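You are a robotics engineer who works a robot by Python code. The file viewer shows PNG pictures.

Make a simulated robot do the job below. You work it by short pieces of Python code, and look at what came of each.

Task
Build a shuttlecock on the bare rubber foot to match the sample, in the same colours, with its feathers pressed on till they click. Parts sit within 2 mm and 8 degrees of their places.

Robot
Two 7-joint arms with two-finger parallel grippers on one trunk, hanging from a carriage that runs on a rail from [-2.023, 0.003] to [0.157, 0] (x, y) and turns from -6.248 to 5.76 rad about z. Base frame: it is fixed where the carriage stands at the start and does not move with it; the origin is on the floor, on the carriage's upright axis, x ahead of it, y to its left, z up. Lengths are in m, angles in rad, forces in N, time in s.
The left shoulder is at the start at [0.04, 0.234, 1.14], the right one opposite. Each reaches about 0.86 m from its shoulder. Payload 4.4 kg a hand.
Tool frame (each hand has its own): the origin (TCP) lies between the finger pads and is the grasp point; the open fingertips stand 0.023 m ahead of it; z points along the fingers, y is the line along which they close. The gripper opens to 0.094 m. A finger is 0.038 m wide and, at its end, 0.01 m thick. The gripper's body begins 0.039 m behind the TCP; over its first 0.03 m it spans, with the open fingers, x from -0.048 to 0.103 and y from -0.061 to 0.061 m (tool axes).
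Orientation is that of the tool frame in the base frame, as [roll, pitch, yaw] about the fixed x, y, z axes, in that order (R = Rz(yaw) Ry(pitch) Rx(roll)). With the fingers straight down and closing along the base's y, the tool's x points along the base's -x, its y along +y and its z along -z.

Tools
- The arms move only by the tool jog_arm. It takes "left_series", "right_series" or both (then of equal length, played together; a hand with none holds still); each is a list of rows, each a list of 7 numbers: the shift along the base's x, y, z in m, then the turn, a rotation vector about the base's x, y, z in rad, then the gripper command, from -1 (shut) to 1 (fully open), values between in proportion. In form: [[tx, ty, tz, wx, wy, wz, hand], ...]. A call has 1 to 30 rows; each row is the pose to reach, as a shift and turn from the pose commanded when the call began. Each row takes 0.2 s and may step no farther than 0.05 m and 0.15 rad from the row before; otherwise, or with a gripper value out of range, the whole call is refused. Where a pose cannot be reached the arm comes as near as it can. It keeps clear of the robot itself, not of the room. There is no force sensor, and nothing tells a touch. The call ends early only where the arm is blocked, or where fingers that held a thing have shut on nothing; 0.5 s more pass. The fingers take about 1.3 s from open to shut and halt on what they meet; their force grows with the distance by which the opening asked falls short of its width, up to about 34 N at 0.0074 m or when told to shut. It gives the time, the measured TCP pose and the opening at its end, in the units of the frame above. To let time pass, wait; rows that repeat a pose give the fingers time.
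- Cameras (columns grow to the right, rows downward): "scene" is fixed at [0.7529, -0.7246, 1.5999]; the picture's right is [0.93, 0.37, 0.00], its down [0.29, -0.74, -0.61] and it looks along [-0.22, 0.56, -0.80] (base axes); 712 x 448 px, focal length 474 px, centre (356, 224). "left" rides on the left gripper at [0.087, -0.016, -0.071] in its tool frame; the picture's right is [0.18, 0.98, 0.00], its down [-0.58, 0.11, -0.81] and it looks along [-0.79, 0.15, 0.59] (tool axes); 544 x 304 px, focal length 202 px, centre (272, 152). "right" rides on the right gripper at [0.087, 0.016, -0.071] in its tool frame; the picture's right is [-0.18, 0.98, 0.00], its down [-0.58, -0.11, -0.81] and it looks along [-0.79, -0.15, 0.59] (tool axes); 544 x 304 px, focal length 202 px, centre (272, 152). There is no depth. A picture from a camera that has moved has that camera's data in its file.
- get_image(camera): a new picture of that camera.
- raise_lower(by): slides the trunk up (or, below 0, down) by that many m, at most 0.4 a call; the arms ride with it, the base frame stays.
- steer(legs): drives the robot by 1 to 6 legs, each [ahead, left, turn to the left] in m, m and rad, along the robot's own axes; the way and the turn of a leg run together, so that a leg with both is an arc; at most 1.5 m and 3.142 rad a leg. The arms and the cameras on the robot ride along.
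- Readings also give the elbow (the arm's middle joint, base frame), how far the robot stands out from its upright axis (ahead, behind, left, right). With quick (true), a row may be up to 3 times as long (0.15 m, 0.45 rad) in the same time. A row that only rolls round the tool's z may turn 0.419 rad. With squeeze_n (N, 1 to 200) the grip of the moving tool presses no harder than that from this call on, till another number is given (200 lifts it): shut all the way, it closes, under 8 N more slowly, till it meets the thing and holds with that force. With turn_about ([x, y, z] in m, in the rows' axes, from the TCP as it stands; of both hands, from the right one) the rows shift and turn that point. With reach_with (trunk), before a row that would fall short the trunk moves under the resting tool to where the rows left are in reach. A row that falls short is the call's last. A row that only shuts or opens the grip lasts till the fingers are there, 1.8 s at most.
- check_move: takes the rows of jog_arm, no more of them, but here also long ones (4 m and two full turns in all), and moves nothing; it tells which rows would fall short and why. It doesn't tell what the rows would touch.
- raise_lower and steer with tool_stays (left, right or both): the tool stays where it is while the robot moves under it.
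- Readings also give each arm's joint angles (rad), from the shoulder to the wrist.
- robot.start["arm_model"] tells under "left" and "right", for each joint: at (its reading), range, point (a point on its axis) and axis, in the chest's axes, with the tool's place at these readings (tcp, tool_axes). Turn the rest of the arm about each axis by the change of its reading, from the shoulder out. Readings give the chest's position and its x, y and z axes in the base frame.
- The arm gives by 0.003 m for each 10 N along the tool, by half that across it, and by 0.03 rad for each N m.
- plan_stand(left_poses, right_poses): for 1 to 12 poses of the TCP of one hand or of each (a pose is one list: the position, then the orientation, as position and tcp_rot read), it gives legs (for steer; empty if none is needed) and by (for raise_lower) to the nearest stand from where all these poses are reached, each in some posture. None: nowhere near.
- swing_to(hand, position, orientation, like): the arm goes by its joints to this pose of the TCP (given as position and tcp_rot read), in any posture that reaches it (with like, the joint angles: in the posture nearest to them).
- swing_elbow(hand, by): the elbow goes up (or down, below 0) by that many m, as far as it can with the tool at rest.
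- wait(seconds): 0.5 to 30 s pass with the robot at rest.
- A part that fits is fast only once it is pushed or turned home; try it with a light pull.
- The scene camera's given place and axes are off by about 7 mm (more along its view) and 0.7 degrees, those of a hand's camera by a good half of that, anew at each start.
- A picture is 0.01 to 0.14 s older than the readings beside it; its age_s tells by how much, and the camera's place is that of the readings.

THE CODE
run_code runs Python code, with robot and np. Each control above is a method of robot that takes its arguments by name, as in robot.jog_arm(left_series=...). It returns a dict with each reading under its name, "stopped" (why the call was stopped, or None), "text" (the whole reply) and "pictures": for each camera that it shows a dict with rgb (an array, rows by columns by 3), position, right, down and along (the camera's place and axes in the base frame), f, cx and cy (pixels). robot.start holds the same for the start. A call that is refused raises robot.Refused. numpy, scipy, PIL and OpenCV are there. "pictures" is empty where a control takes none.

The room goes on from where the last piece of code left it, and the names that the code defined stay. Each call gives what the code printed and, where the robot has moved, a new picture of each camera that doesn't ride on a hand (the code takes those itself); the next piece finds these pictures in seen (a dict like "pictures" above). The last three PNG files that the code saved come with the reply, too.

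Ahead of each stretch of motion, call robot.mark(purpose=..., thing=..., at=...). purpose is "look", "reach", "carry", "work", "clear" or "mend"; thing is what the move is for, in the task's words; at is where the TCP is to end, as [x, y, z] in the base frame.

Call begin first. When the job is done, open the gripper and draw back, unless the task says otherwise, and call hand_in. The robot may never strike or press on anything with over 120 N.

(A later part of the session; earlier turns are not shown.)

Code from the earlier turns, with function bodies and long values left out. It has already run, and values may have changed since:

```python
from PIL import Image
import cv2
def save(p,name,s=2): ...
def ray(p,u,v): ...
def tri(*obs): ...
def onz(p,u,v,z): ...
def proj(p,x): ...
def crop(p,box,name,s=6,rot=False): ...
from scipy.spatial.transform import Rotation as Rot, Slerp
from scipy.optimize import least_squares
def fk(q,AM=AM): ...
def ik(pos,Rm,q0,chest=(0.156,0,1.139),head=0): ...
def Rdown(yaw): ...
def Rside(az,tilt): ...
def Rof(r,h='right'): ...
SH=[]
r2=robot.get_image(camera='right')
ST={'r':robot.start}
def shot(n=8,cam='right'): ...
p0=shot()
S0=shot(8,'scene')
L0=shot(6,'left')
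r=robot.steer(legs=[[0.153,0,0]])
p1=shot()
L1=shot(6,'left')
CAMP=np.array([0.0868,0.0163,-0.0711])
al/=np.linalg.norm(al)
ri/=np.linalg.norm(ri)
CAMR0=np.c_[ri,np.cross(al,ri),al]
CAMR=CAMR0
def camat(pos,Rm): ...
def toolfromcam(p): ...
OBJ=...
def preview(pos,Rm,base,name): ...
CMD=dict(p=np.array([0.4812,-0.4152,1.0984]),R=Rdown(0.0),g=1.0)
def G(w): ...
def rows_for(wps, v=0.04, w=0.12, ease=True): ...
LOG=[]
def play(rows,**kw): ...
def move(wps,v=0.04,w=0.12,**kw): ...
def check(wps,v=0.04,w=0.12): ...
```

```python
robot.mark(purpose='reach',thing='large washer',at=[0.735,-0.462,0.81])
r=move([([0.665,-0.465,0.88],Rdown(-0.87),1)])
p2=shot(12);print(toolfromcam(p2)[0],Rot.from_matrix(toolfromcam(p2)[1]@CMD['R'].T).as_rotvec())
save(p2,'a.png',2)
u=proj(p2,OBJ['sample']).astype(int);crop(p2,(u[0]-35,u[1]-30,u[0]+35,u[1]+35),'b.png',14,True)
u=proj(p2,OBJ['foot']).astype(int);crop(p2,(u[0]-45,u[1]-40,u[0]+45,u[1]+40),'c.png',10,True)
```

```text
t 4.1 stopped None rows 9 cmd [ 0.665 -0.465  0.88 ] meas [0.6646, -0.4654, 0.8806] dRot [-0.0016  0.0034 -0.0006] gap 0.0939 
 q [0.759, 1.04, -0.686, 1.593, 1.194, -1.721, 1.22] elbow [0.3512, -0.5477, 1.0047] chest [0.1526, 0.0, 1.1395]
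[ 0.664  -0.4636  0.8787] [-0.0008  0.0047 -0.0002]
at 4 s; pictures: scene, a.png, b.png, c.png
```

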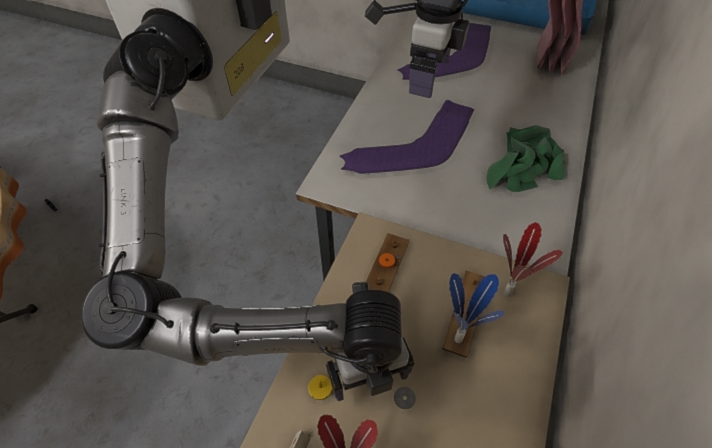

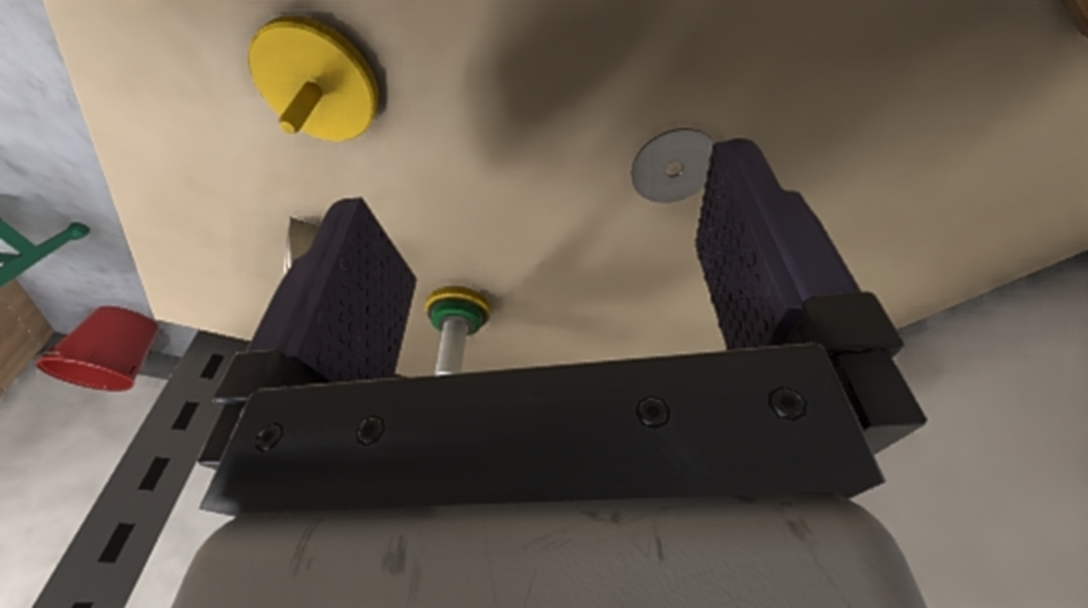

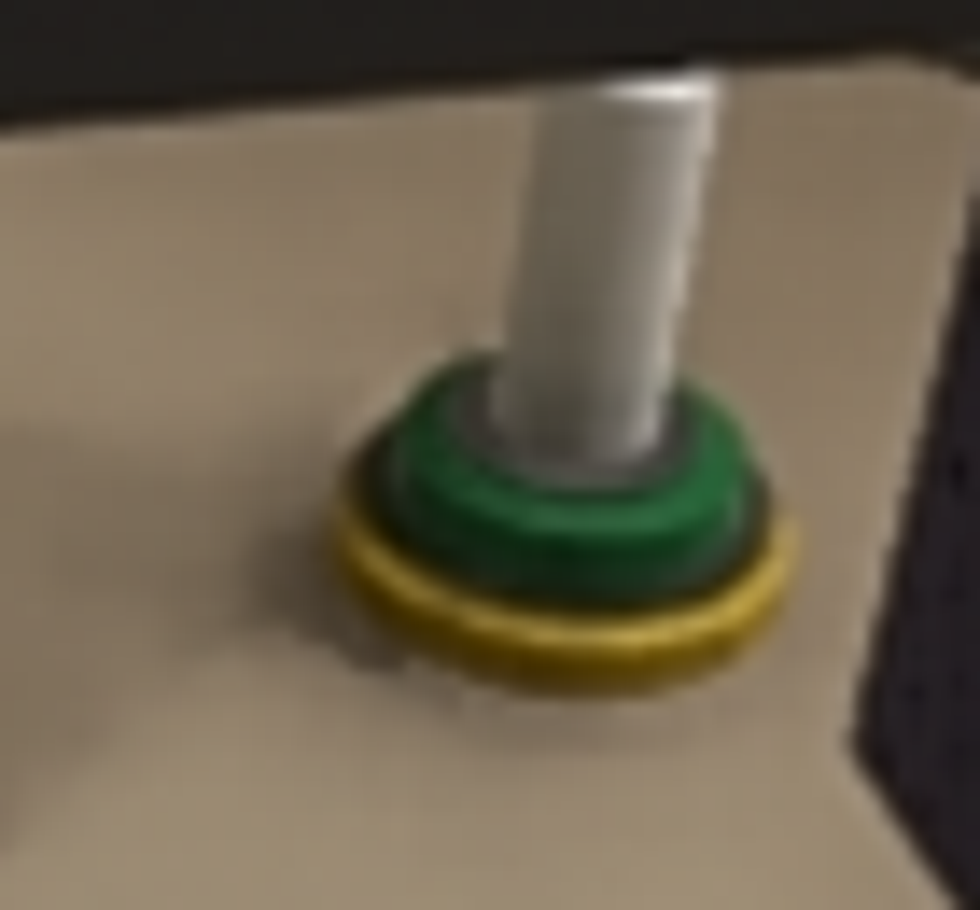

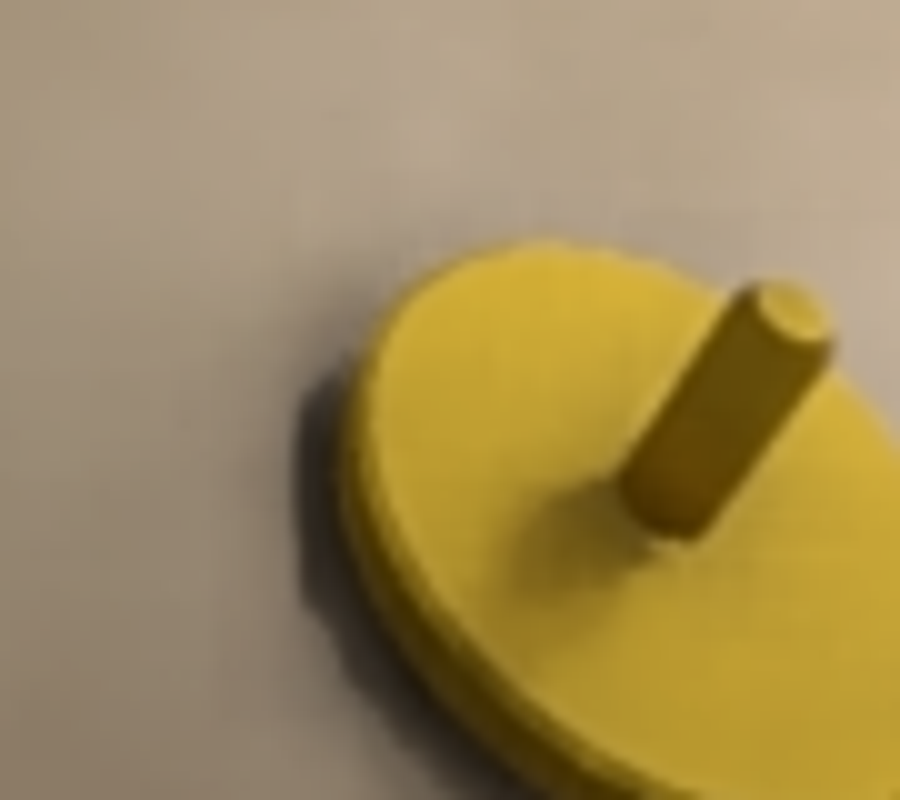

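```python
from scipy.ndimage import map_coordinates, gaussian_filter
def zoom(p,c,half,s=12,pts=None,curves=None,gain=1.0):
    # crop about c with grid; pixel coords: pixel i spans [i,i+1)
    hx,hy=(half,half) if np.isscalar(half) else half
    x0,y0=int(c[0])-hx,int(c[1])-hy
    M=np.array([[s,0,(0.5-x0)*s-0.5],[0,s,(0.5-y0)*s-0.5]])
    im=cv2.warpAffine(np.clip(p['img']*gain,0,255).astype(np.uint8),M,(2*hx*s,2*hy*s),flags=cv2.INTER_CUBIC)
    st=5 if hx<25 else 10
    for x in range(x0,x0+2*hx):
        if x%st==0: cv2.line(im,((x-x0)*s,0),((x-x0)*s,8),(255,255,255),1);cv2.putText(im,str(x),((x-x0)*s-12,20),0,0.4,(255,255,255),1)
    for y in range(y0,y0+2*hy):
        if y%st==0: cv2.line(im,(0,(y-y0)*s),(8,(y-y0)*s),(255,255,255),1);cv2.putText(im,str(y),(10,(y-y0)*s+4),0,0.4,(255,255,255),1)
    for q in (pts if pts is not None else []): cv2.circle(im,(int((q[0]-x0)*s),int((q[1]-y0)*s)),2,(255,0,0),-1)
    for k,cu in enumerate(curves or []): cv2.polylines(im,[(((np.array(cu)-[x0,y0])*s-0.5)*16).astype(np.int32)],False,(0,255,255),1,cv2.LINE_AA,4)
    return im
def sheet(ims,name,ncol=3):
    h=max(i.shape[0] for i in ims);w=max(i.shape[1] for i in ims);nr=-(-len(ims)//ncol)
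    o=np.zeros((nr*h,ncol*w,3),np.uint8)
    for k,i in enumerate(ims): o[k//ncol*h:k//ncol*h+i.shape[0],k%ncol*w:k%ncol*w+i.shape[1]]=i
    Image.fromarray(o).save(name)
print('foot',tri((p0,259,118),(p1,544-605/2,304-488/2),(p2,156,45)))
print('big',tri((p0,281,147.5),(p1,544-542/2,304-389/2),(p2,337.3,84.3)))
sheet([zoom(p0,(259,118),16),zoom(p1,(241,60),16),zoom(S0,(320,387),16),zoom(p0,(281,147),16),zoom(p1,(273,109),16),zoom(S0,(404,398),16)],'a.png')
sheet([zoom(p2,(157,40),40,9),zoom(p2,(337,84),30,12)],'b.png',2)
sheet([zoom(p1,(178,135),45,8,gain=1.5),zoom(p1,(372,105),45,8,gain=1.5)],'c.png',2)
```

```text
foot (array([ 0.5846, -0.493 ,  0.8035]), [0.0021, 0.0025, 0.0034])
big (array([ 0.7325, -0.4597,  0.7871]), [0.0023, 0.0015, 0.0033])
at 4 s; pictures: a.png, b.png, c.png
```

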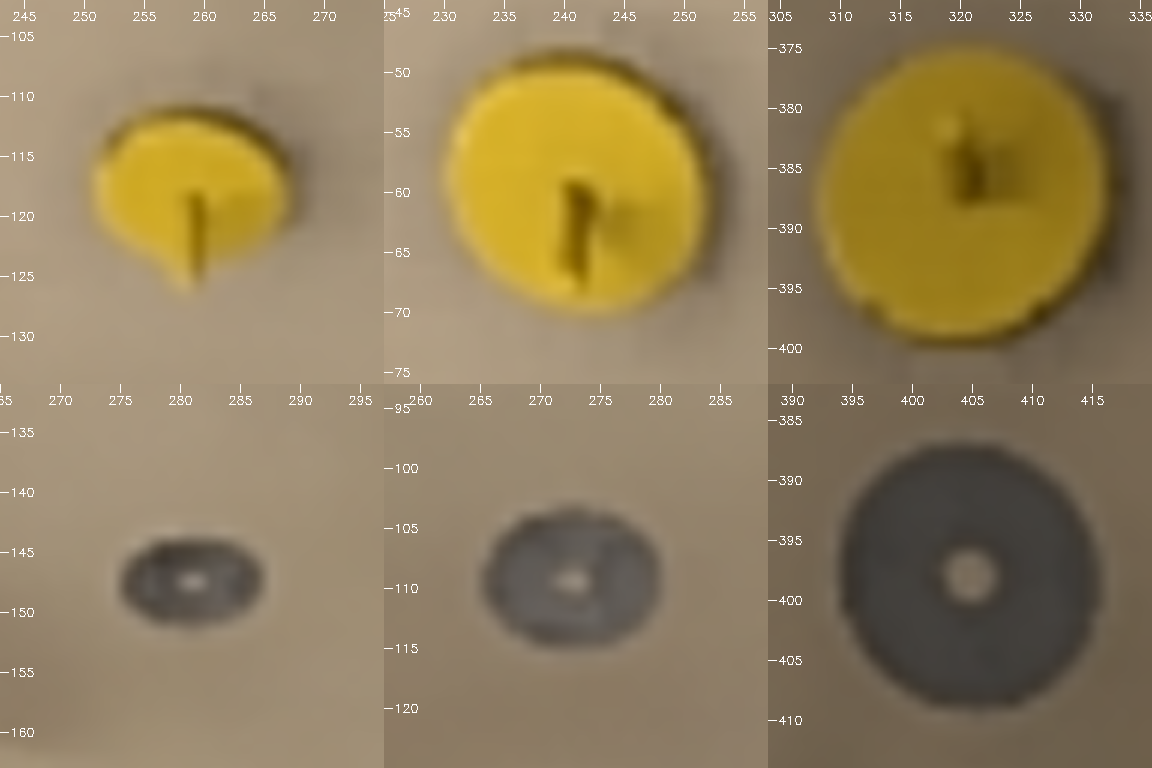

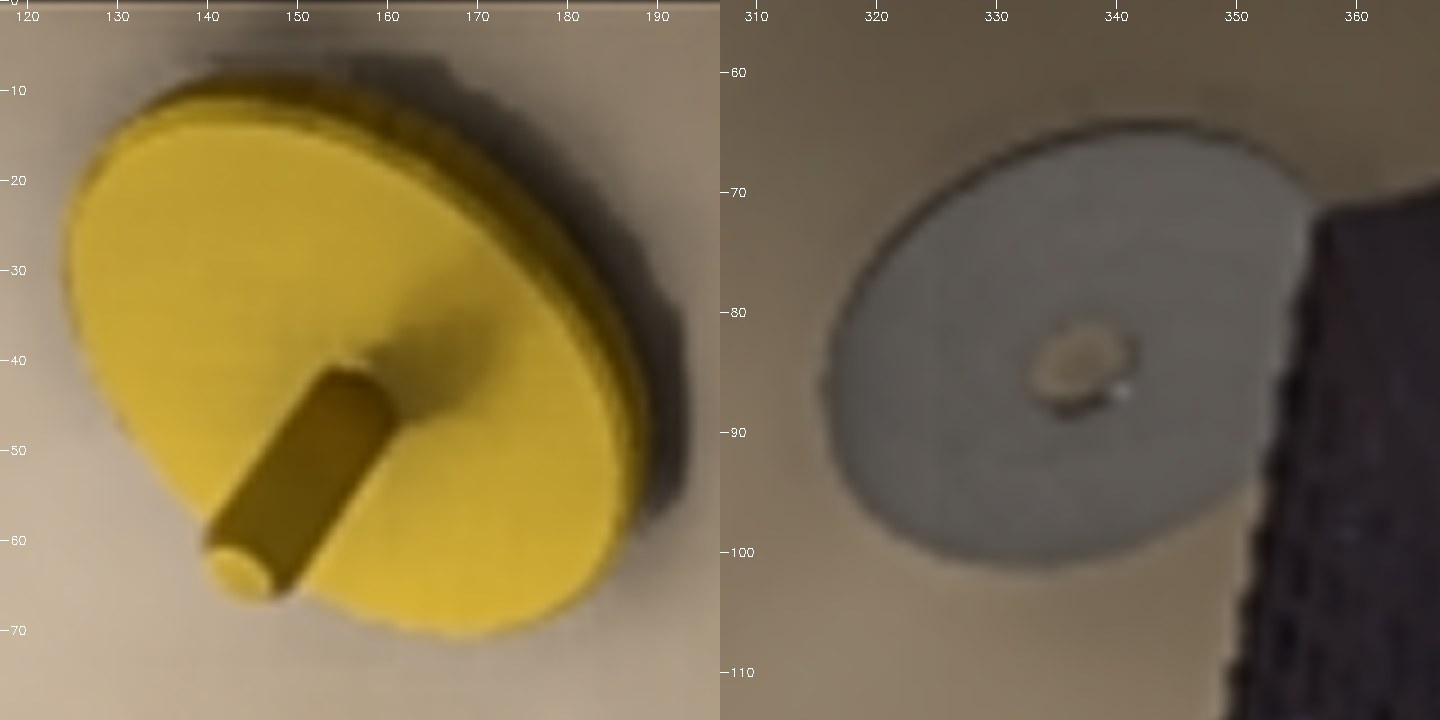

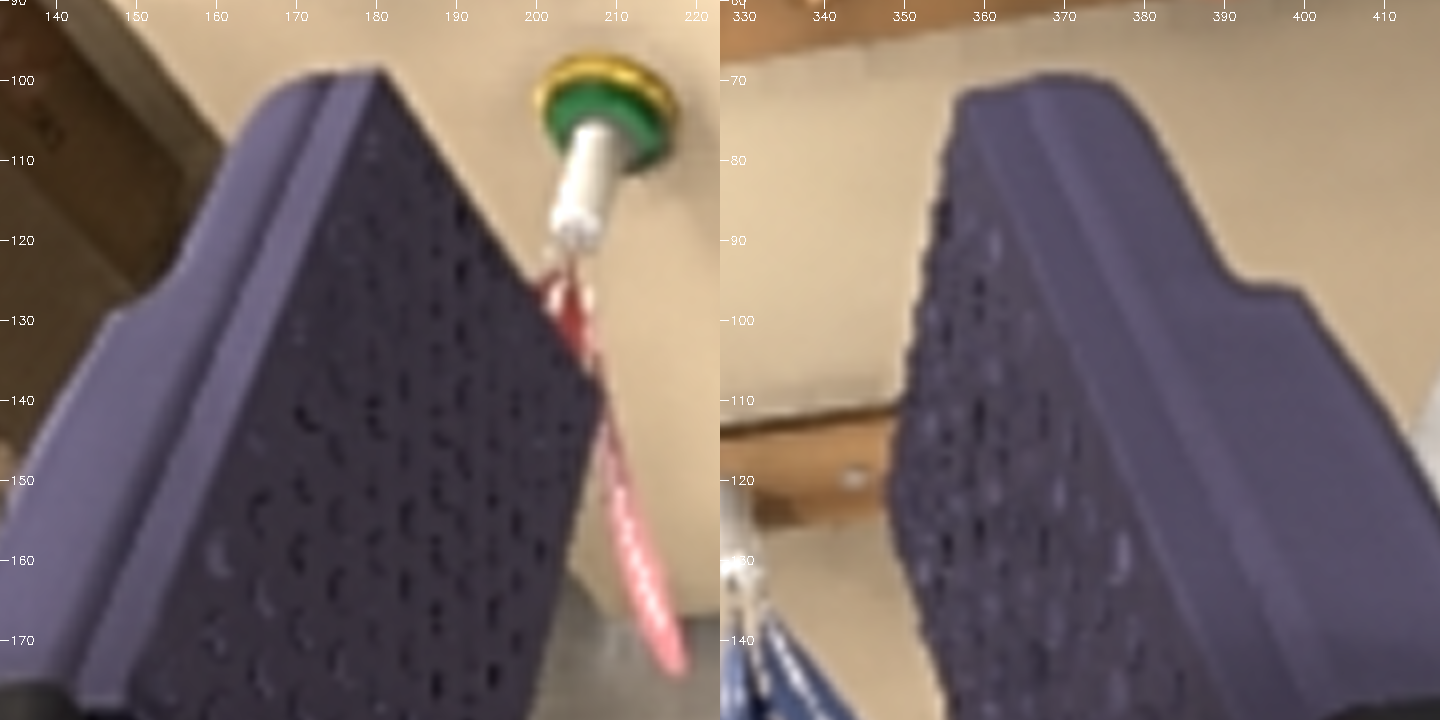

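```python
c=camat([0,0,0],np.eye(3))
for x in ([.019,-.047,.023],[-.019,-.047,.023],[.019,.047,.023],[-.019,.047,.023]):print(x,proj(c,x))
sheet([zoom(p0,(320,115),(32,20),11),zoom(p1,(322,60),(40,25),9),zoom(S0,(365,312),(40,36),6),zoom(p1,(400,48),(44,25),8)],'a.png',2)
sheet([zoom(p0,(222,140),(24,24),10),zoom(p1,(205,90),(30,34),7),zoom(p2,(228,165),(24,24),10),zoom(p2,(152,120),(24,24),10),zoom(S0,(300,432),(16,16),15)],'b.png',3)
```

```text
[0.019, -0.047, 0.023] [187.3356 101.5939]
[-0.019, -0.047, 0.023] [213.9798 141.787 ]
[0.019, 0.047, 0.023] [354.3663  75.0956]
[-0.019, 0.047, 0.023] [346.4828 125.3677]
at 4 s; pictures: a.png, b.png
```

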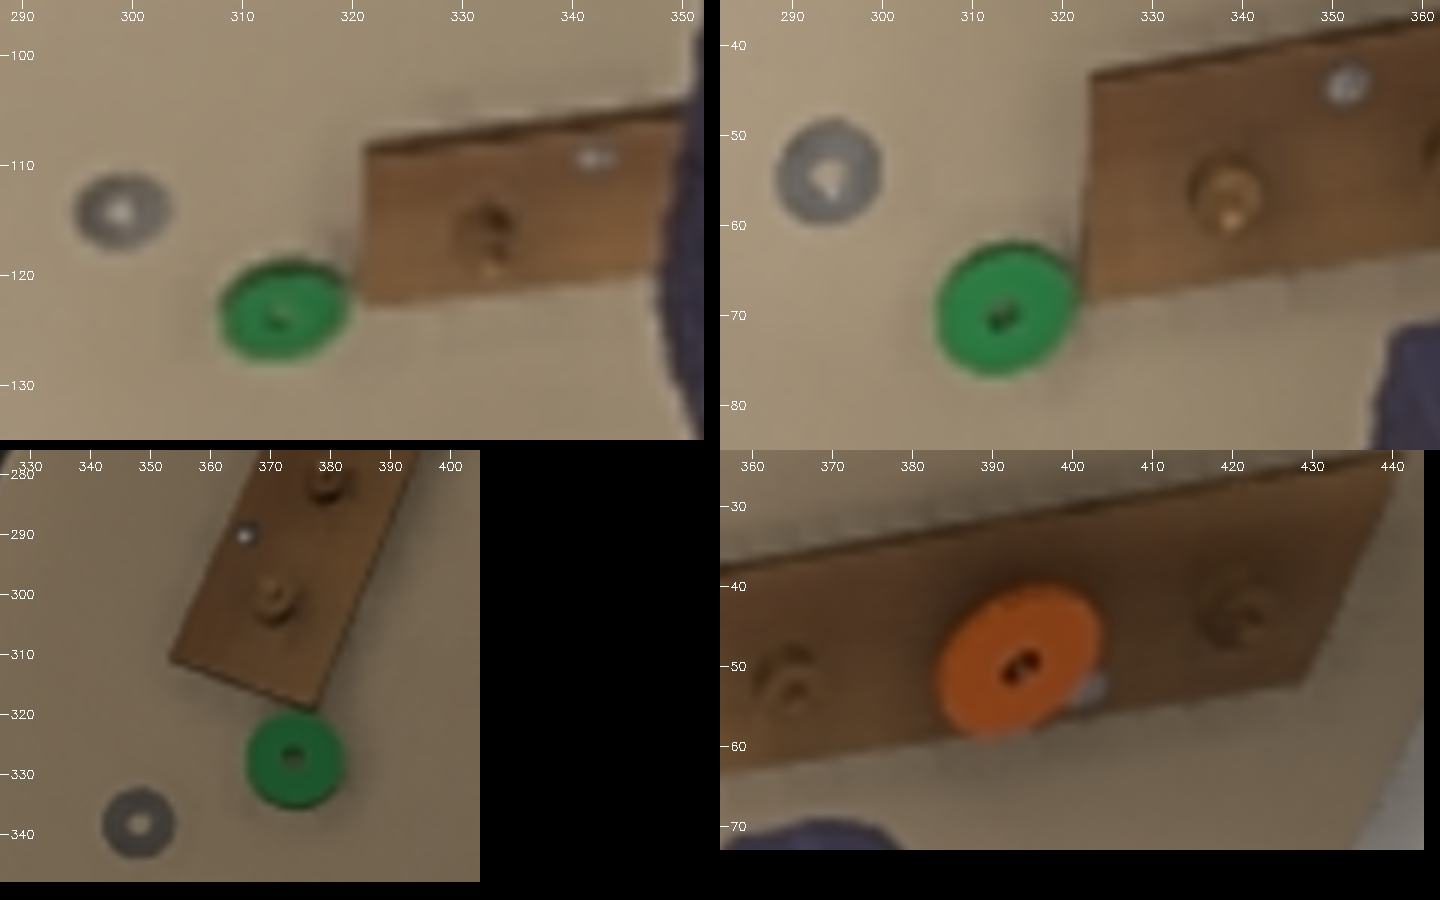

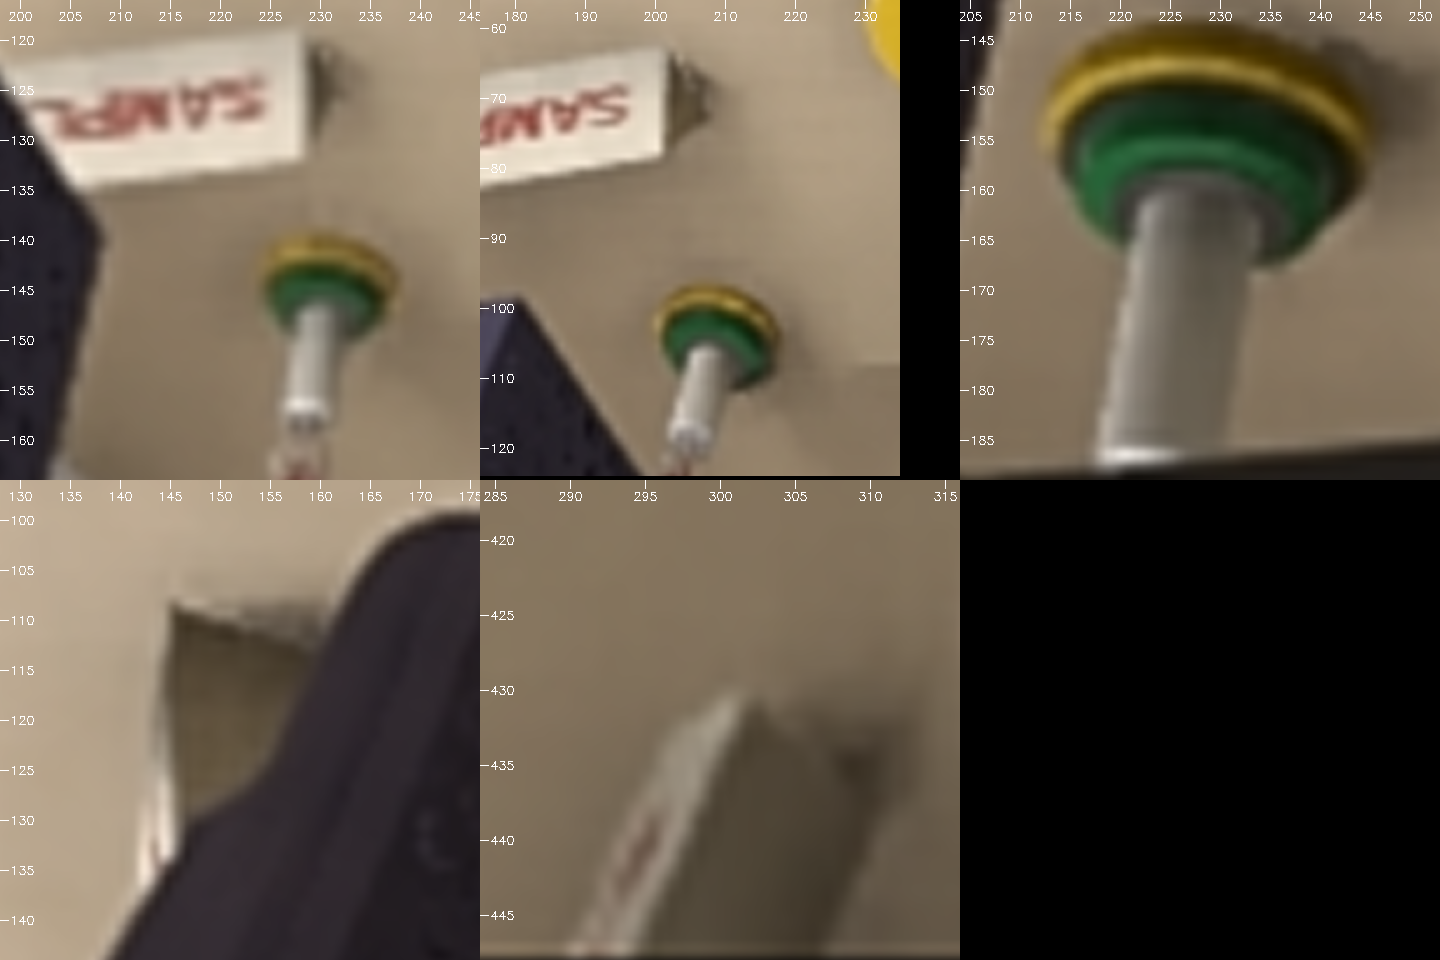

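```python
OBS={0:dict(foot=(259.0,118.0),big=(281.0,147.5),small=(299.1,114.2),green=(313.7,123.6),screw=(342,109.4),A=(321.1,109.0),B=(320.7,122.9),tip=(258.3,125.2),sign=(228.6,119.1),samp=(230.3,147.3)),
 1:dict(foot=(241.2,60.2),big=(272.7,109.3),small=(294.1,54.3),green=(313.5,69.7),screw=(351.6,44.4),A=(323,43.6),B=(322.4,68.9),tip=(240.2,67.3),sign=(202,62.6),samp=(207.8,106.6),orange=(393.4,50)),
 2:dict(foot=(156.5,44.7),big=(337.0,84.6),tip=(143.3,63.7),sign=(144.7,107.8),samp=(228,163.3)),
 'S':dict(foot=(320.1,387.0),big=(404.8,398.0),small=(348.1,338.1),green=(374.1,327.3),screw=(365.8,290.1),A=(353.3,310.3),B=(377.4,318.6),tip=(319.3,381.3),orange=(386.9,259.7))}
FING=[((1,-1),0.0939,(180.6,98.4)),((-1,-1),0.0939,(208.3,138.3)),((1,1),0.0939,(356.5,71.3)),((-1,1),0.0939,(347.7,122))]
def toolprior(p):
    t,Rm=toolfromcam(p)
    return (t+p['tcp'])/2,Rot.from_matrix(np.array([Rm,p['R']])).mean().as_matrix()
def mkcam(pos,Rm,m,f=202.3):
    M=Rm@Rot.from_rotvec(m[3:]).as_matrix()@CAMR
    return dict(position=pos+Rm@(CAMP+m[:3]),right=M[:,0],down=M[:,1],along=M[:,2],f=f,cx=272,cy=152)
def scam(m):
    M=Rot.from_rotvec(m[3:]).as_matrix()@np.c_[S0['right'],S0['down'],S0['along']]
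    return dict(position=S0['position']+m[:3],right=M[:,0],down=M[:,1],along=M[:,2],f=S0['f'],cx=356,cy=224)
def BA(usef=True,verbose=True,extra=None):
    names=sorted({k for o in OBS.values() for k in o});ids=[i for i in OBS if i!='S']
    X0=[tri(*[((S0 if i=='S' else SH[i]),*OBS[i][n][:2]) for i in OBS if n in OBS[i]])[0] for n in names]
    pri={i:toolprior(SH[i]) for i in ids}
    def un(x):
        m,ms,fg=x[:6],x[6:12],x[12:15];d=x[15:15+6*len(ids)].reshape(-1,6);X=dict(zip(names,x[15+6*len(ids):].reshape(-1,3)))
        T={i:(pri[i][0]+d[k,:3],Rot.from_rotvec(d[k,3:]).as_matrix()@pri[i][1]) for k,i in enumerate(ids)}
        C={i:mkcam(*T[i],m) for i in ids};C['S']=scam(ms);return m,ms,fg,d,X,C,T
    def f(x):
        m,ms,fg,d,X,C,T=un(x);r=[m[:3]/0.003,m[3:]/0.006,ms[:3]/0.008,ms[3:]/0.01,fg/[0.001,0.001,0.0007],(d/([0.0005]*3+[0.001]*3)).ravel()]
        for i in OBS:
            for n,uv in OBS[i].items(): r.append((proj(C[i],X[n])-uv[:2])/(uv[2] if len(uv)>2 else 0.2 if n in('big','small','green','foot') else 0.4))
        if usef:
            c=mkcam(np.zeros(3),np.eye(3),m)
            for (a,b),g,uv in FING: r.append((proj(c,[a*(0.019+fg[0]),b*(g/2+fg[1]),0.023+fg[2]])-uv)/0.6)
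        r.append((X['tip']-X['foot'])[:2]/0.0002);r.append([(X['big'][2]-X['small'][2])/0.0004])
        if extra: r+=extra(X,T,C,m)
        return np.concatenate(r)
    s=least_squares(f,np.r_[np.zeros(15+6*len(ids)),np.ravel(X0)],x_scale=0.001)
    m,ms,fg,d,X,C,T=un(s.x);sd=np.sqrt(np.diag(np.linalg.inv(s.jac.T@s.jac)))
    if verbose:
        print('cost',2*s.cost,'dof',len(s.fun)-len(s.x),'\nmount',m,'sd',sd[:6],'\nscene',ms,'fg',fg);print(d)
        for k,n in enumerate(names): print(n,X[n],sd[15+6*len(ids)+3*k:][:3],[tuple(np.round(proj(C[i],X[n])-OBS[i][n][:2],1).tolist()) for i in OBS if n in OBS[i]])
    return dict(m=m,ms=ms,X=X,C=C,T=T)
B=BA(False);B=BA()
```

```text
cost 32.868796962710746 dof 40 
mount [-0.003   0.0034 -0.0008 -0.0019 -0.0075 -0.0072] sd [0.0018 0.0018 0.0029 0.004  0.0028 0.0037] 
scene [-0.0055  0.0087 -0.0053  0.0081  0.0059  0.0008] fg [ 0. -0.  0.]
[[ 0.0003  0.0002  0.0002  0.0002 -0.0005  0.0002]
 [-0.0003 -0.0001 -0.     -0.0002  0.0003  0.0001]
 [ 0.0001 -0.0001 -0.0002  0.0001  0.     -0.0001]]
A [ 0.589  -0.3372  0.8065] [0.0018 0.0018 0.0034] [(-0.0, -0.2), (0.2, 0.3), (-0.2, 0.1)]
B [ 0.6366 -0.3375  0.8082] [0.0019 0.0019 0.0034] [(0.0, 0.3), (0.2, -0.2), (-0.1, 0.2)]
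big [ 0.7269 -0.4524  0.8031] [0.0017 0.0017 0.0032] [(0.0, -0.1), (0.0, -0.0), (-0.0, 0.0), (0.0, -0.0)]
foot [ 0.5911 -0.4886  0.8086] [0.0014 0.0015 0.0031] [(-0.1, 0.2), (-0.1, -0.1), (0.0, -0.1), (0.0, -0.1)]
green [ 0.6367 -0.3548  0.8066] [0.0017 0.0018 0.0033] [(0.1, -0.0), (0.0, 0.0), (-0.1, 0.1)]
orange [ 0.6127 -0.2197  0.8231] [0.0022 0.0023 0.0038] [(0.1, 0.0), (-0.1, 0.1)]
samp [ 0.6826 -0.5953  0.817 ] [0.0016 0.0017 0.0032] [(-0.3, 0.2), (0.1, 0.9), (-0.2, -0.5)]
screw [ 0.5964 -0.2894  0.81  ] [0.0019 0.002  0.0035] [(-0.1, 0.0), (-0.4, -0.3), (0.3, -0.4)]
sign [ 0.5855 -0.5655  0.802 ] [0.0013 0.0015 0.0032] [(0.3, -0.4), (0.2, -0.3), (0.0, 0.4)]
small [ 0.6005 -0.3896  0.8032] [0.0016 0.0017 0.0032] [(0.0, 0.0), (-0.0, -0.0), (0.0, 0.0)]
tip [ 0.591  -0.4886  0.8328] [0.0014 0.0015 0.0031] [(0.3, 0.1), (-0.2, 0.0), (0.1, 0.1), (-0.1, 0.4)]
cost 41.062308143192574 dof 48 
mount [-0.0035 -0.0003  0.0012 -0.0029 -0.004  -0.01  ] sd [0.0012 0.0004 0.0013 0.0028 0.0022 0.0025] 
scene [-0.0077  0.0091 -0.0096  0.0064  0.0061  0.0016] fg [-0.0007  0.001  -0.0001]
[[ 0.0004  0.0001  0.0003  0.0001 -0.0008  0.0001]
 [-0.0007  0.0001 -0.0003  0.0001  0.0008  0.0001]
 [ 0.0004 -0.0003 -0.0001 -0.     -0.      0.    ]]
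A [ 0.5869 -0.3399  0.805 ] [0.0012 0.0011 0.002 ] [(-0.0, -0.2), (0.2, 0.3), (-0.2, 0.1)]
B [ 0.6343 -0.3401  0.8066] [0.0012 0.0012 0.0021] [(0.0, 0.3), (0.2, -0.2), (-0.1, 0.2)]
big [ 0.7243 -0.4543  0.8014] [0.0009 0.0011 0.0017] [(-0.0, -0.0), (-0.0, 0.0), (-0.0, 0.0), (0.0, -0.1)]
foot [ 0.589  -0.4907  0.8073] [0.0007 0.0009 0.0014] [(-0.1, 0.2), (-0.1, -0.2), (0.0, -0.0), (0.0, -0.1)]
green [ 0.6344 -0.3573  0.805 ] [0.0011 0.001  0.0018] [(0.1, -0.0), (0.0, 0.0), (-0.1, 0.1)]
orange [ 0.6104 -0.2228  0.8213] [0.0016 0.0016 0.0026] [(0.1, 0.0), (-0.0, 0.1)]
samp [ 0.6804 -0.5966  0.8152] [0.001  0.0015 0.0017] [(-0.3, 0.1), (0.1, 0.8), (-0.2, -0.4)]
screw [ 0.5942 -0.2923  0.8083] [0.0013 0.0012 0.0022] [(-0.1, 0.0), (-0.4, -0.3), (0.3, -0.5)]
sign [ 0.5837 -0.5672  0.8005] [0.0008 0.0011 0.0015] [(0.3, -0.5), (0.3, -0.4), (0.0, 0.4)]
small [ 0.5984 -0.3921  0.8016] [0.0009 0.001  0.0017] [(0.0, 0.0), (0.0, -0.1), (0.0, 0.1)]
tip [ 0.589  -0.4906  0.8314] [0.0008 0.001  0.0014] [(0.3, 0.2), (-0.2, -0.1), (0.1, 0.1), (-0.1, 0.4)]
at 4 s; pictures: none, as the robot has not moved
```

```python
robot.mark(purpose='reach',thing='large washer',at=[0.7243,-0.4543,0.823])
r=move([([0.7243,-0.4543,0.840],Rdown(-0.87),G(0.054))],v=0.02)
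p3=shot(12);print(toolfromcam(p3)[0],Rot.from_matrix(toolfromcam(p3)[1]@CMD['R'].T).as_rotvec())
save(p3,'a.png',2)
c3=mkcam(*toolprior(p3),B['m']);print({k:proj(c3,v) for k,v in B['X'].items()})
sheet([zoom(p3,(268,85),(75,55),9,gain=1.6)],'b.png',1)
```

```text
t 5.7 stopped None rows 5 cmd [ 0.7243 -0.4543  0.84  ] meas [0.7253, -0.4545, 0.8414] dRot [-0.0067  0.0017 -0.0006] gap 0.0545 
 q [0.853, 0.86, -0.75, 1.319, 1.077, -1.672, 1.114] elbow [0.4042, -0.5065, 0.9871] chest [0.1526, 0.0001, 1.1395]
[ 0.7247 -0.4532  0.8391] [-0.0051  0.0022 -0.0007]
{'A': array([2551.913 , 4916.5725]), 'B': array([  -93.2447, -1727.6428]), 'big': array([268.5191,  93.8471]), 'foot': array([-7.0913, 41.0633]), 'green': array([  24.6196, -717.3687]), 'orange': array([237.2343, 549.0289]), 'samp': array([162.7309, 183.5376]), 'screw': array([450.356 , 961.5839]), 'sign': array([ 36.7703, 122.0292]), 'small': array([-158.3299, -420.5541]), 'tip': array([-53.5313,  68.8306])}
at 6 s; pictures: scene, a.png, b.png
```

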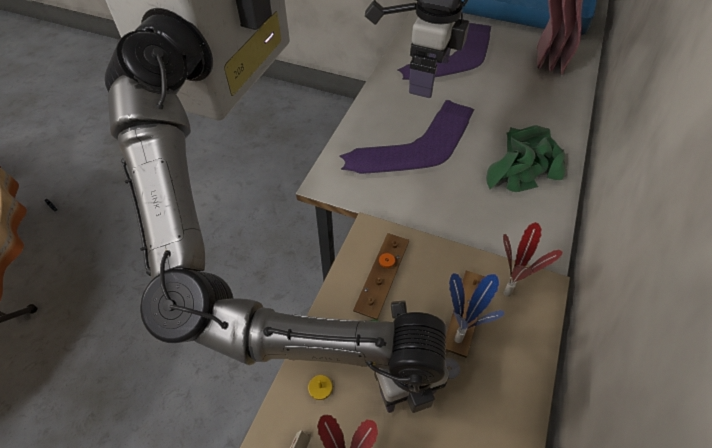

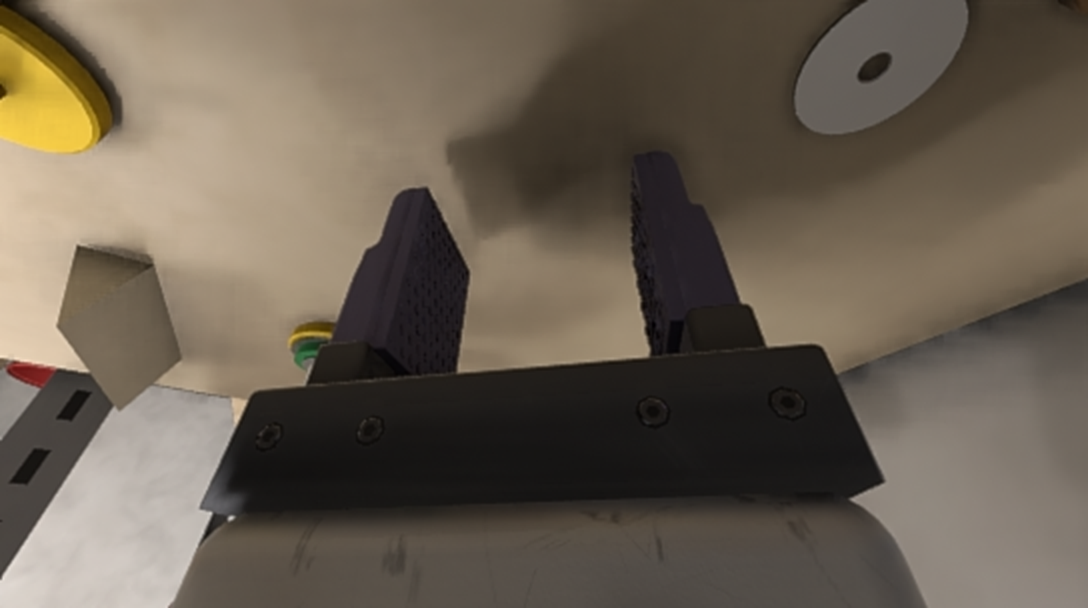

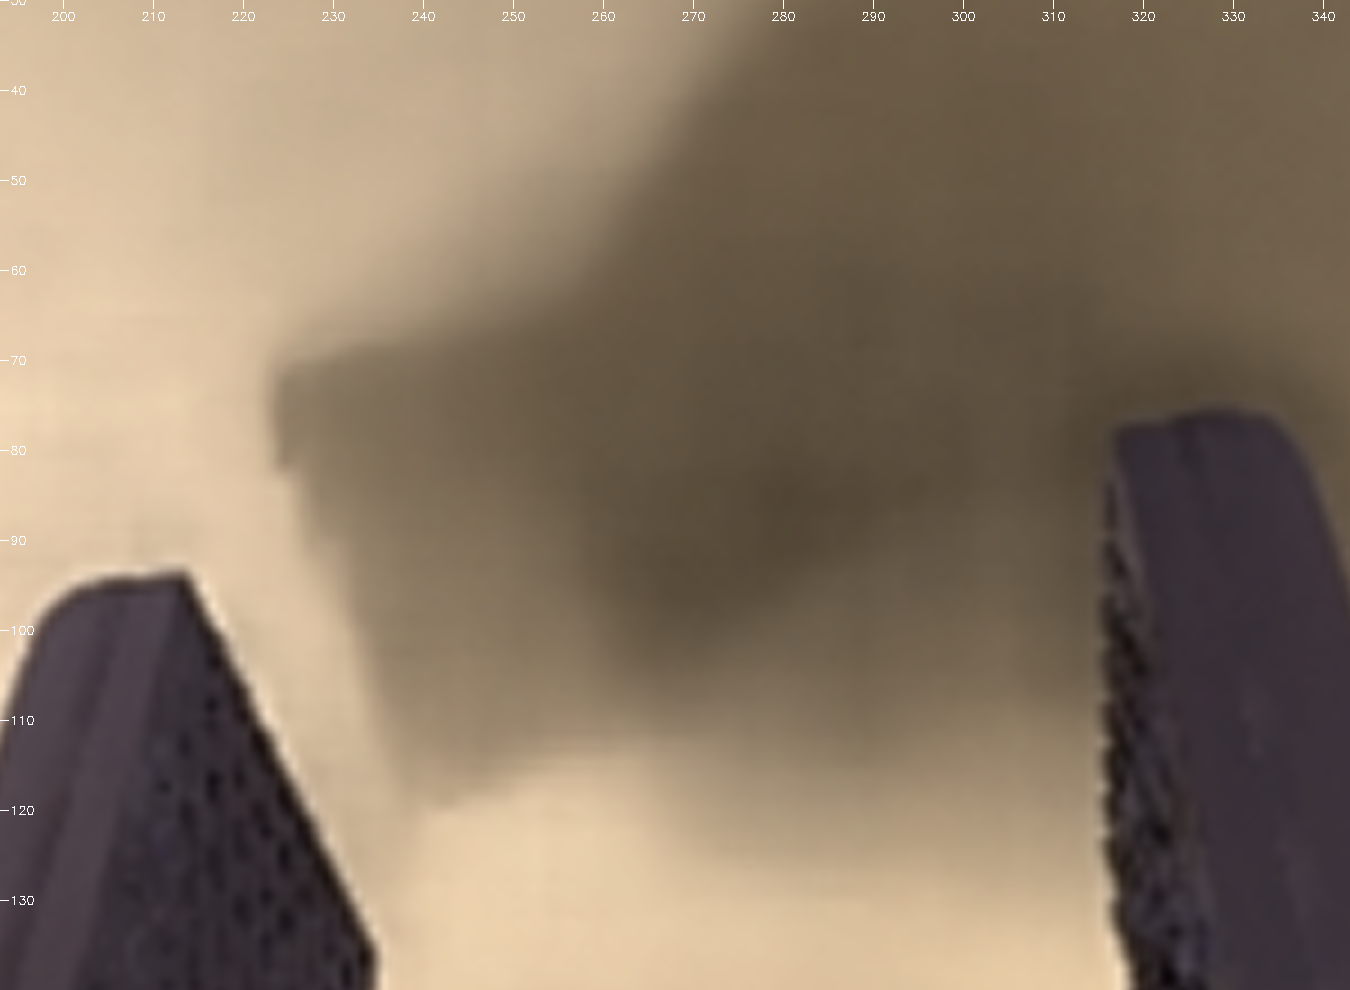

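```python
S3=shot(8,'scene');L3=shot(8,'left')
print(onz(c3,437.3,33.3,0.8015))
crop(S3,(280,200,590,448),'a.png',4)
crop(L3,(0,0,230,170),'c.png',5,True)
sheet([zoom(p3,(440,38),(50,38),8,gain=1.3),zoom(p3,(35,40),(36,38),8),zoom(p3,(55,140),(40,30),8),zoom(p3,(160,175),(20,20),12)],'b.png',2)
```

```text
[ 0.7796 -0.379   0.8015]
at 6 s; pictures: a.png, c.png, b.png
```

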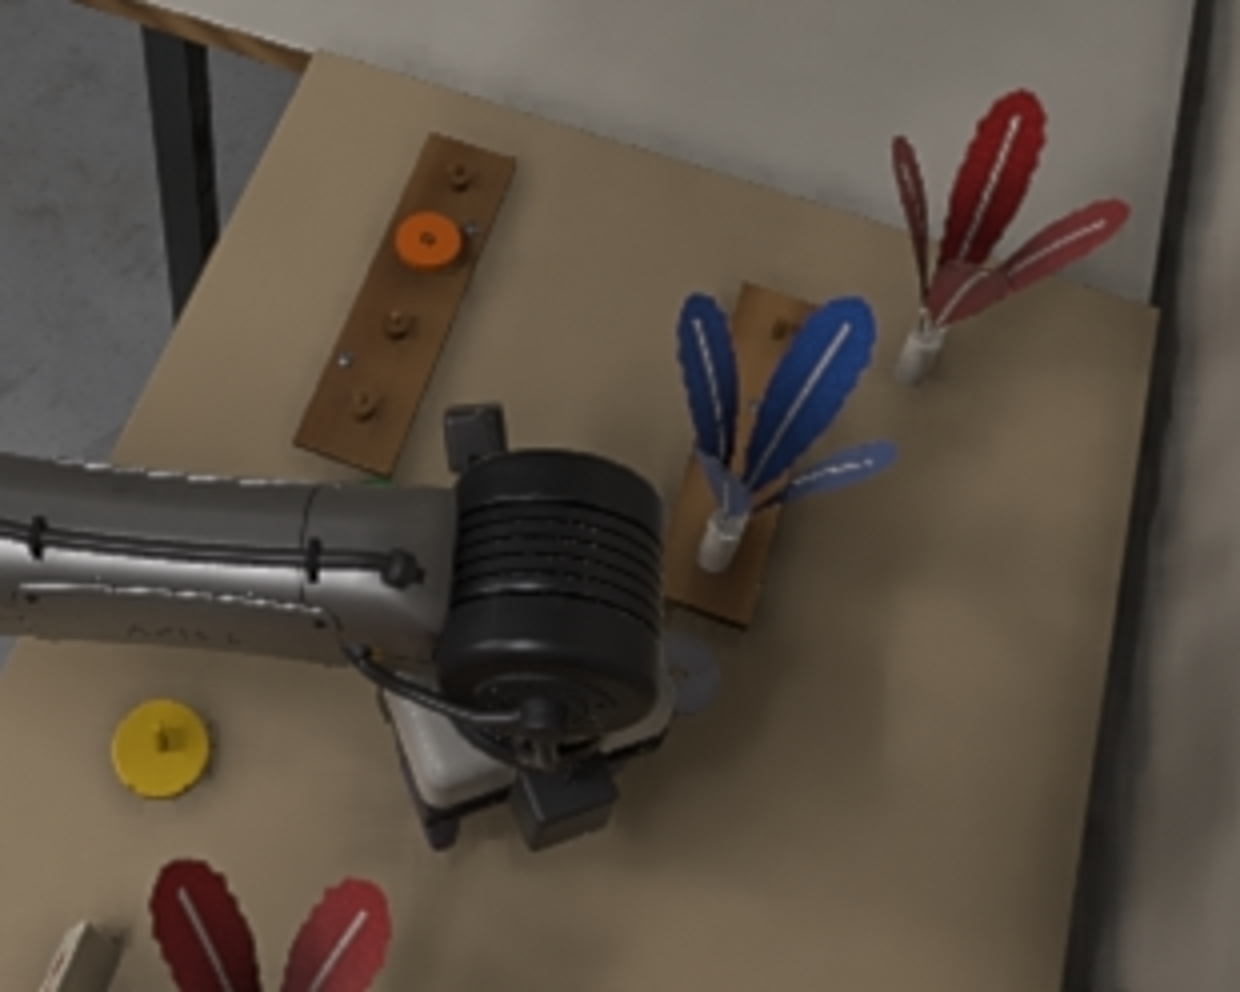

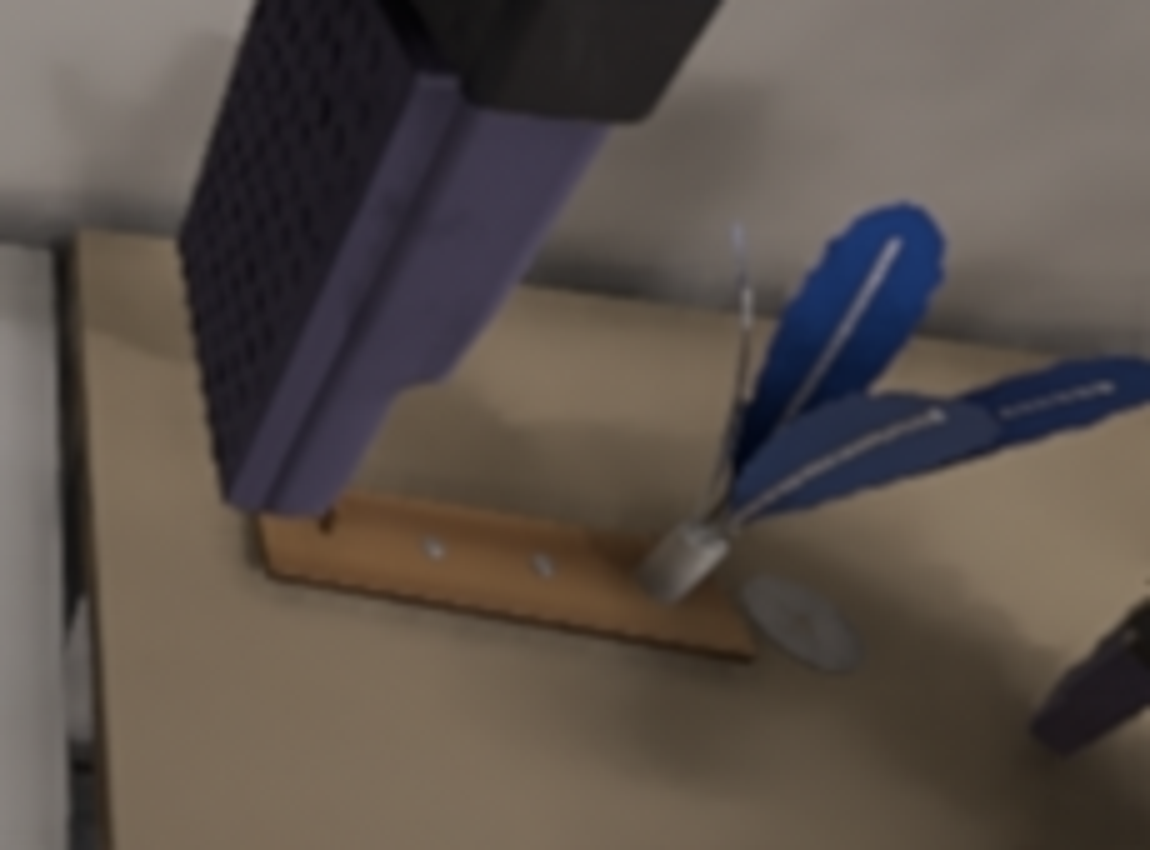

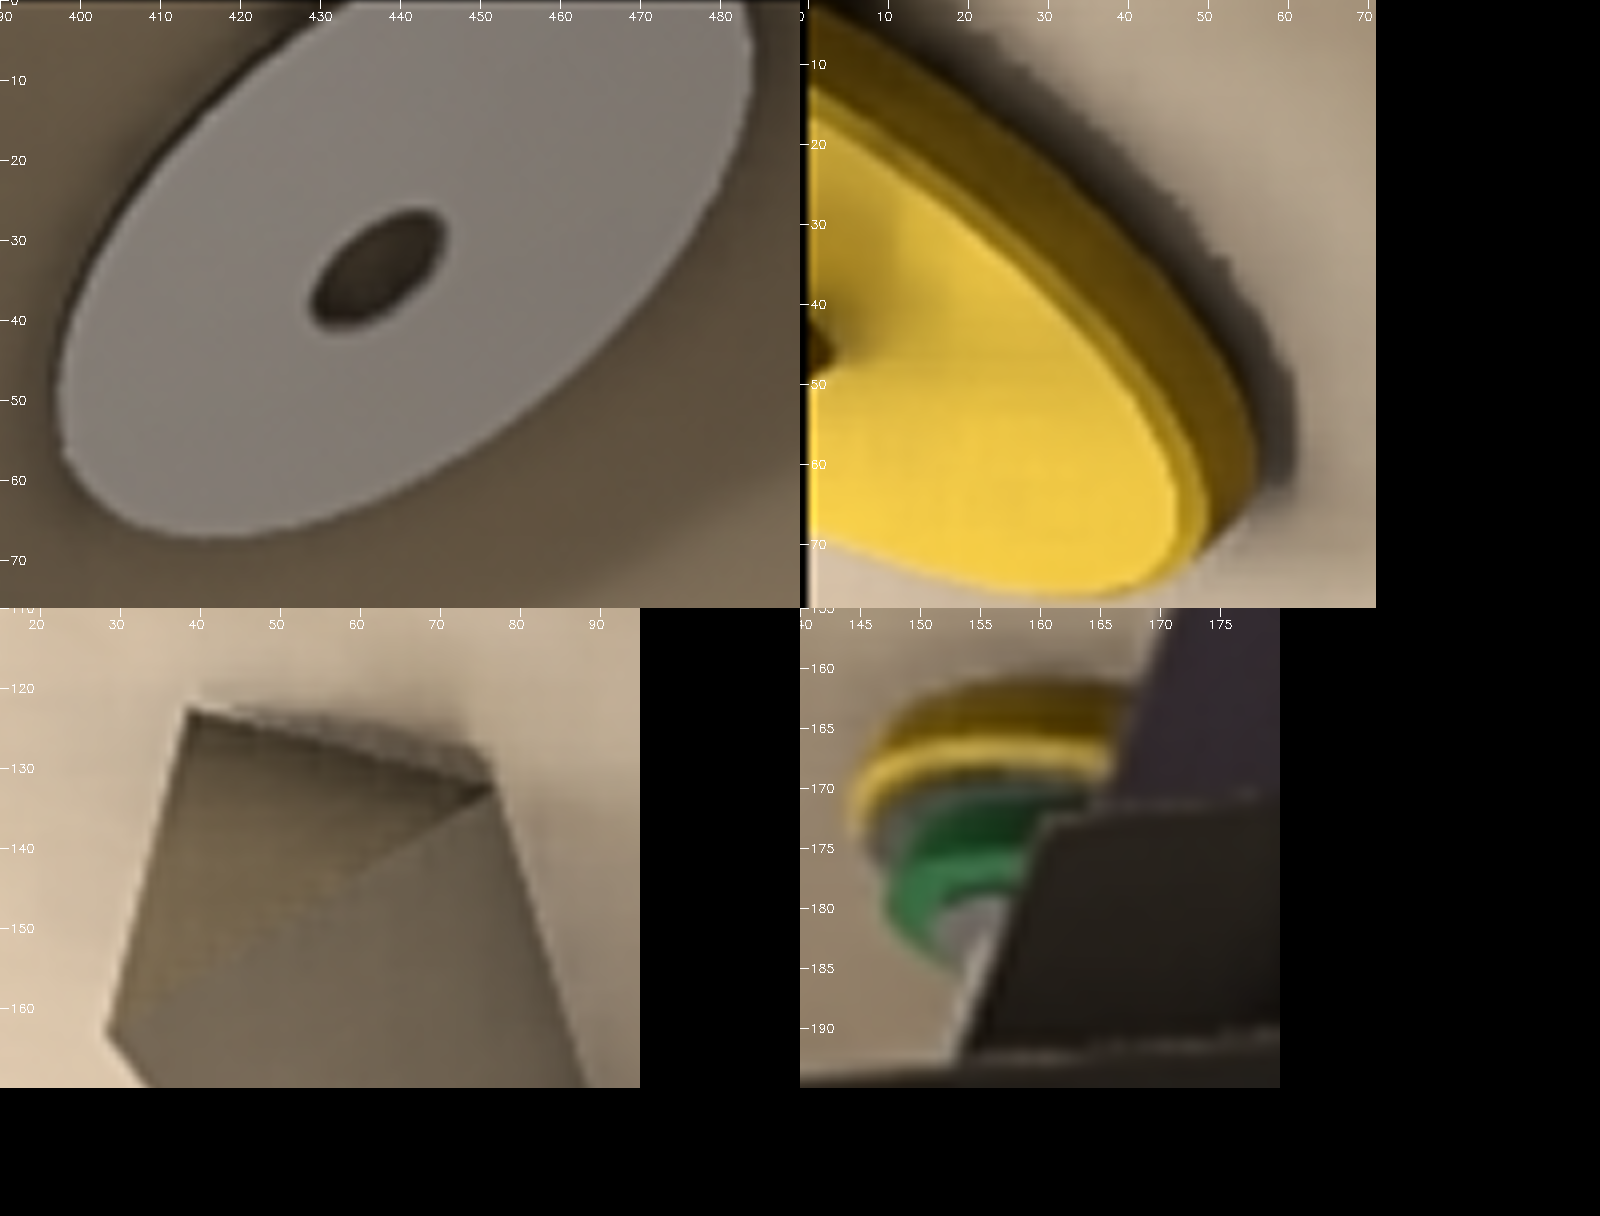

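```python
OBS[3]=dict(sign=(38.4,122.3),big2=(437.2,33.9,0.25))
OBS['S']['big2']=(280+678/4,200+672/4,0.5)
FING+=[((1,-1),0.0545,(213.5,93.2)),((-1,-1),0.0545,(235.0,135.3)),((1,1),0.0545,(316.5,77.5))]
def ex1(X,T,C,m): return [np.array([(X['big2'][2]-X['big'][2])/0.0002])]
B=BA(extra=ex1);SC=B['C']['S']
sheet([zoom(L0,(100,55),(70,40),7),zoom(L3,(100,85),(100,55),6),zoom(S3,(478,305),(36,56),7),zoom(L0,(90,130),(40,35),8)],'a.png',2)
sheet([zoom(p1,(338,150),(34,38),11,gain=1.2),zoom(S3,(533,260),(36,42),10,gain=1.4)],'b.png',2)
```

```text
cost 42.71319710261795 dof 58 
mount [-0.0038 -0.0002  0.0015 -0.0021 -0.004  -0.0094] sd [0.0009 0.0003 0.0011 0.0025 0.0019 0.0021] 
scene [-0.0074  0.0093 -0.0091  0.0051  0.0063  0.0004] fg [-0.0008  0.0009 -0.0002]
[[ 0.0003  0.0002  0.0003  0.0001 -0.0007  0.0001]
 [-0.0007  0.0001 -0.0002  0.0001  0.0008  0.    ]
 [ 0.0006 -0.0004 -0.0001 -0.     -0.0002  0.0001]
 [-0.0002  0.0001  0.     -0.      0.0001 -0.0001]]
A [ 0.5874 -0.3403  0.8043] [0.001  0.001  0.0018] [(-0.0, -0.2), (0.2, 0.3), (-0.2, 0.1)]
B [ 0.6348 -0.3405  0.8059] [0.0011 0.001  0.0018] [(0.0, 0.3), (0.2, -0.2), (-0.1, 0.2)]
big [ 0.7248 -0.4548  0.8009] [0.0008 0.0009 0.0014] [(-0.0, -0.0), (-0.0, 0.0), (-0.0, 0.0), (0.0, -0.1)]
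big2 [ 0.7801 -0.3794  0.8009] [0.0011 0.0009 0.0014] [(0.0, 0.2), (-0.0, -0.0)]
foot [ 0.5894 -0.4911  0.8069] [0.0006 0.0008 0.0012] [(-0.1, 0.2), (-0.1, -0.2), (0.0, -0.0), (0.0, -0.2)]
green [ 0.6349 -0.3577  0.8044] [0.0009 0.0009 0.0015] [(0.1, -0.0), (0.0, 0.0), (-0.1, 0.1)]
orange [ 0.611  -0.2229  0.8204] [0.0013 0.0014 0.0023] [(0.1, 0.0), (-0.0, 0.1)]
samp [ 0.6807 -0.5971  0.8148] [0.0009 0.0013 0.0015] [(-0.3, 0.1), (0.1, 0.8), (-0.2, -0.4)]
screw [ 0.5948 -0.2925  0.8076] [0.0011 0.0011 0.0019] [(-0.1, 0.0), (-0.4, -0.2), (0.3, -0.4)]
sign [ 0.5841 -0.5678  0.8   ] [0.0006 0.0009 0.0012] [(0.2, -0.5), (0.2, -0.4), (0.2, 0.4), (-0.1, 0.0)]
small [ 0.5989 -0.3925  0.801 ] [0.0008 0.0008 0.0014] [(0.0, 0.0), (0.0, -0.1), (0.0, 0.1)]
tip [ 0.5893 -0.491   0.831 ] [0.0006 0.0008 0.0012] [(0.3, 0.2), (-0.2, -0.1), (0.0, 0.1), (-0.1, 0.4)]
at 6 s; pictures: b.png
```

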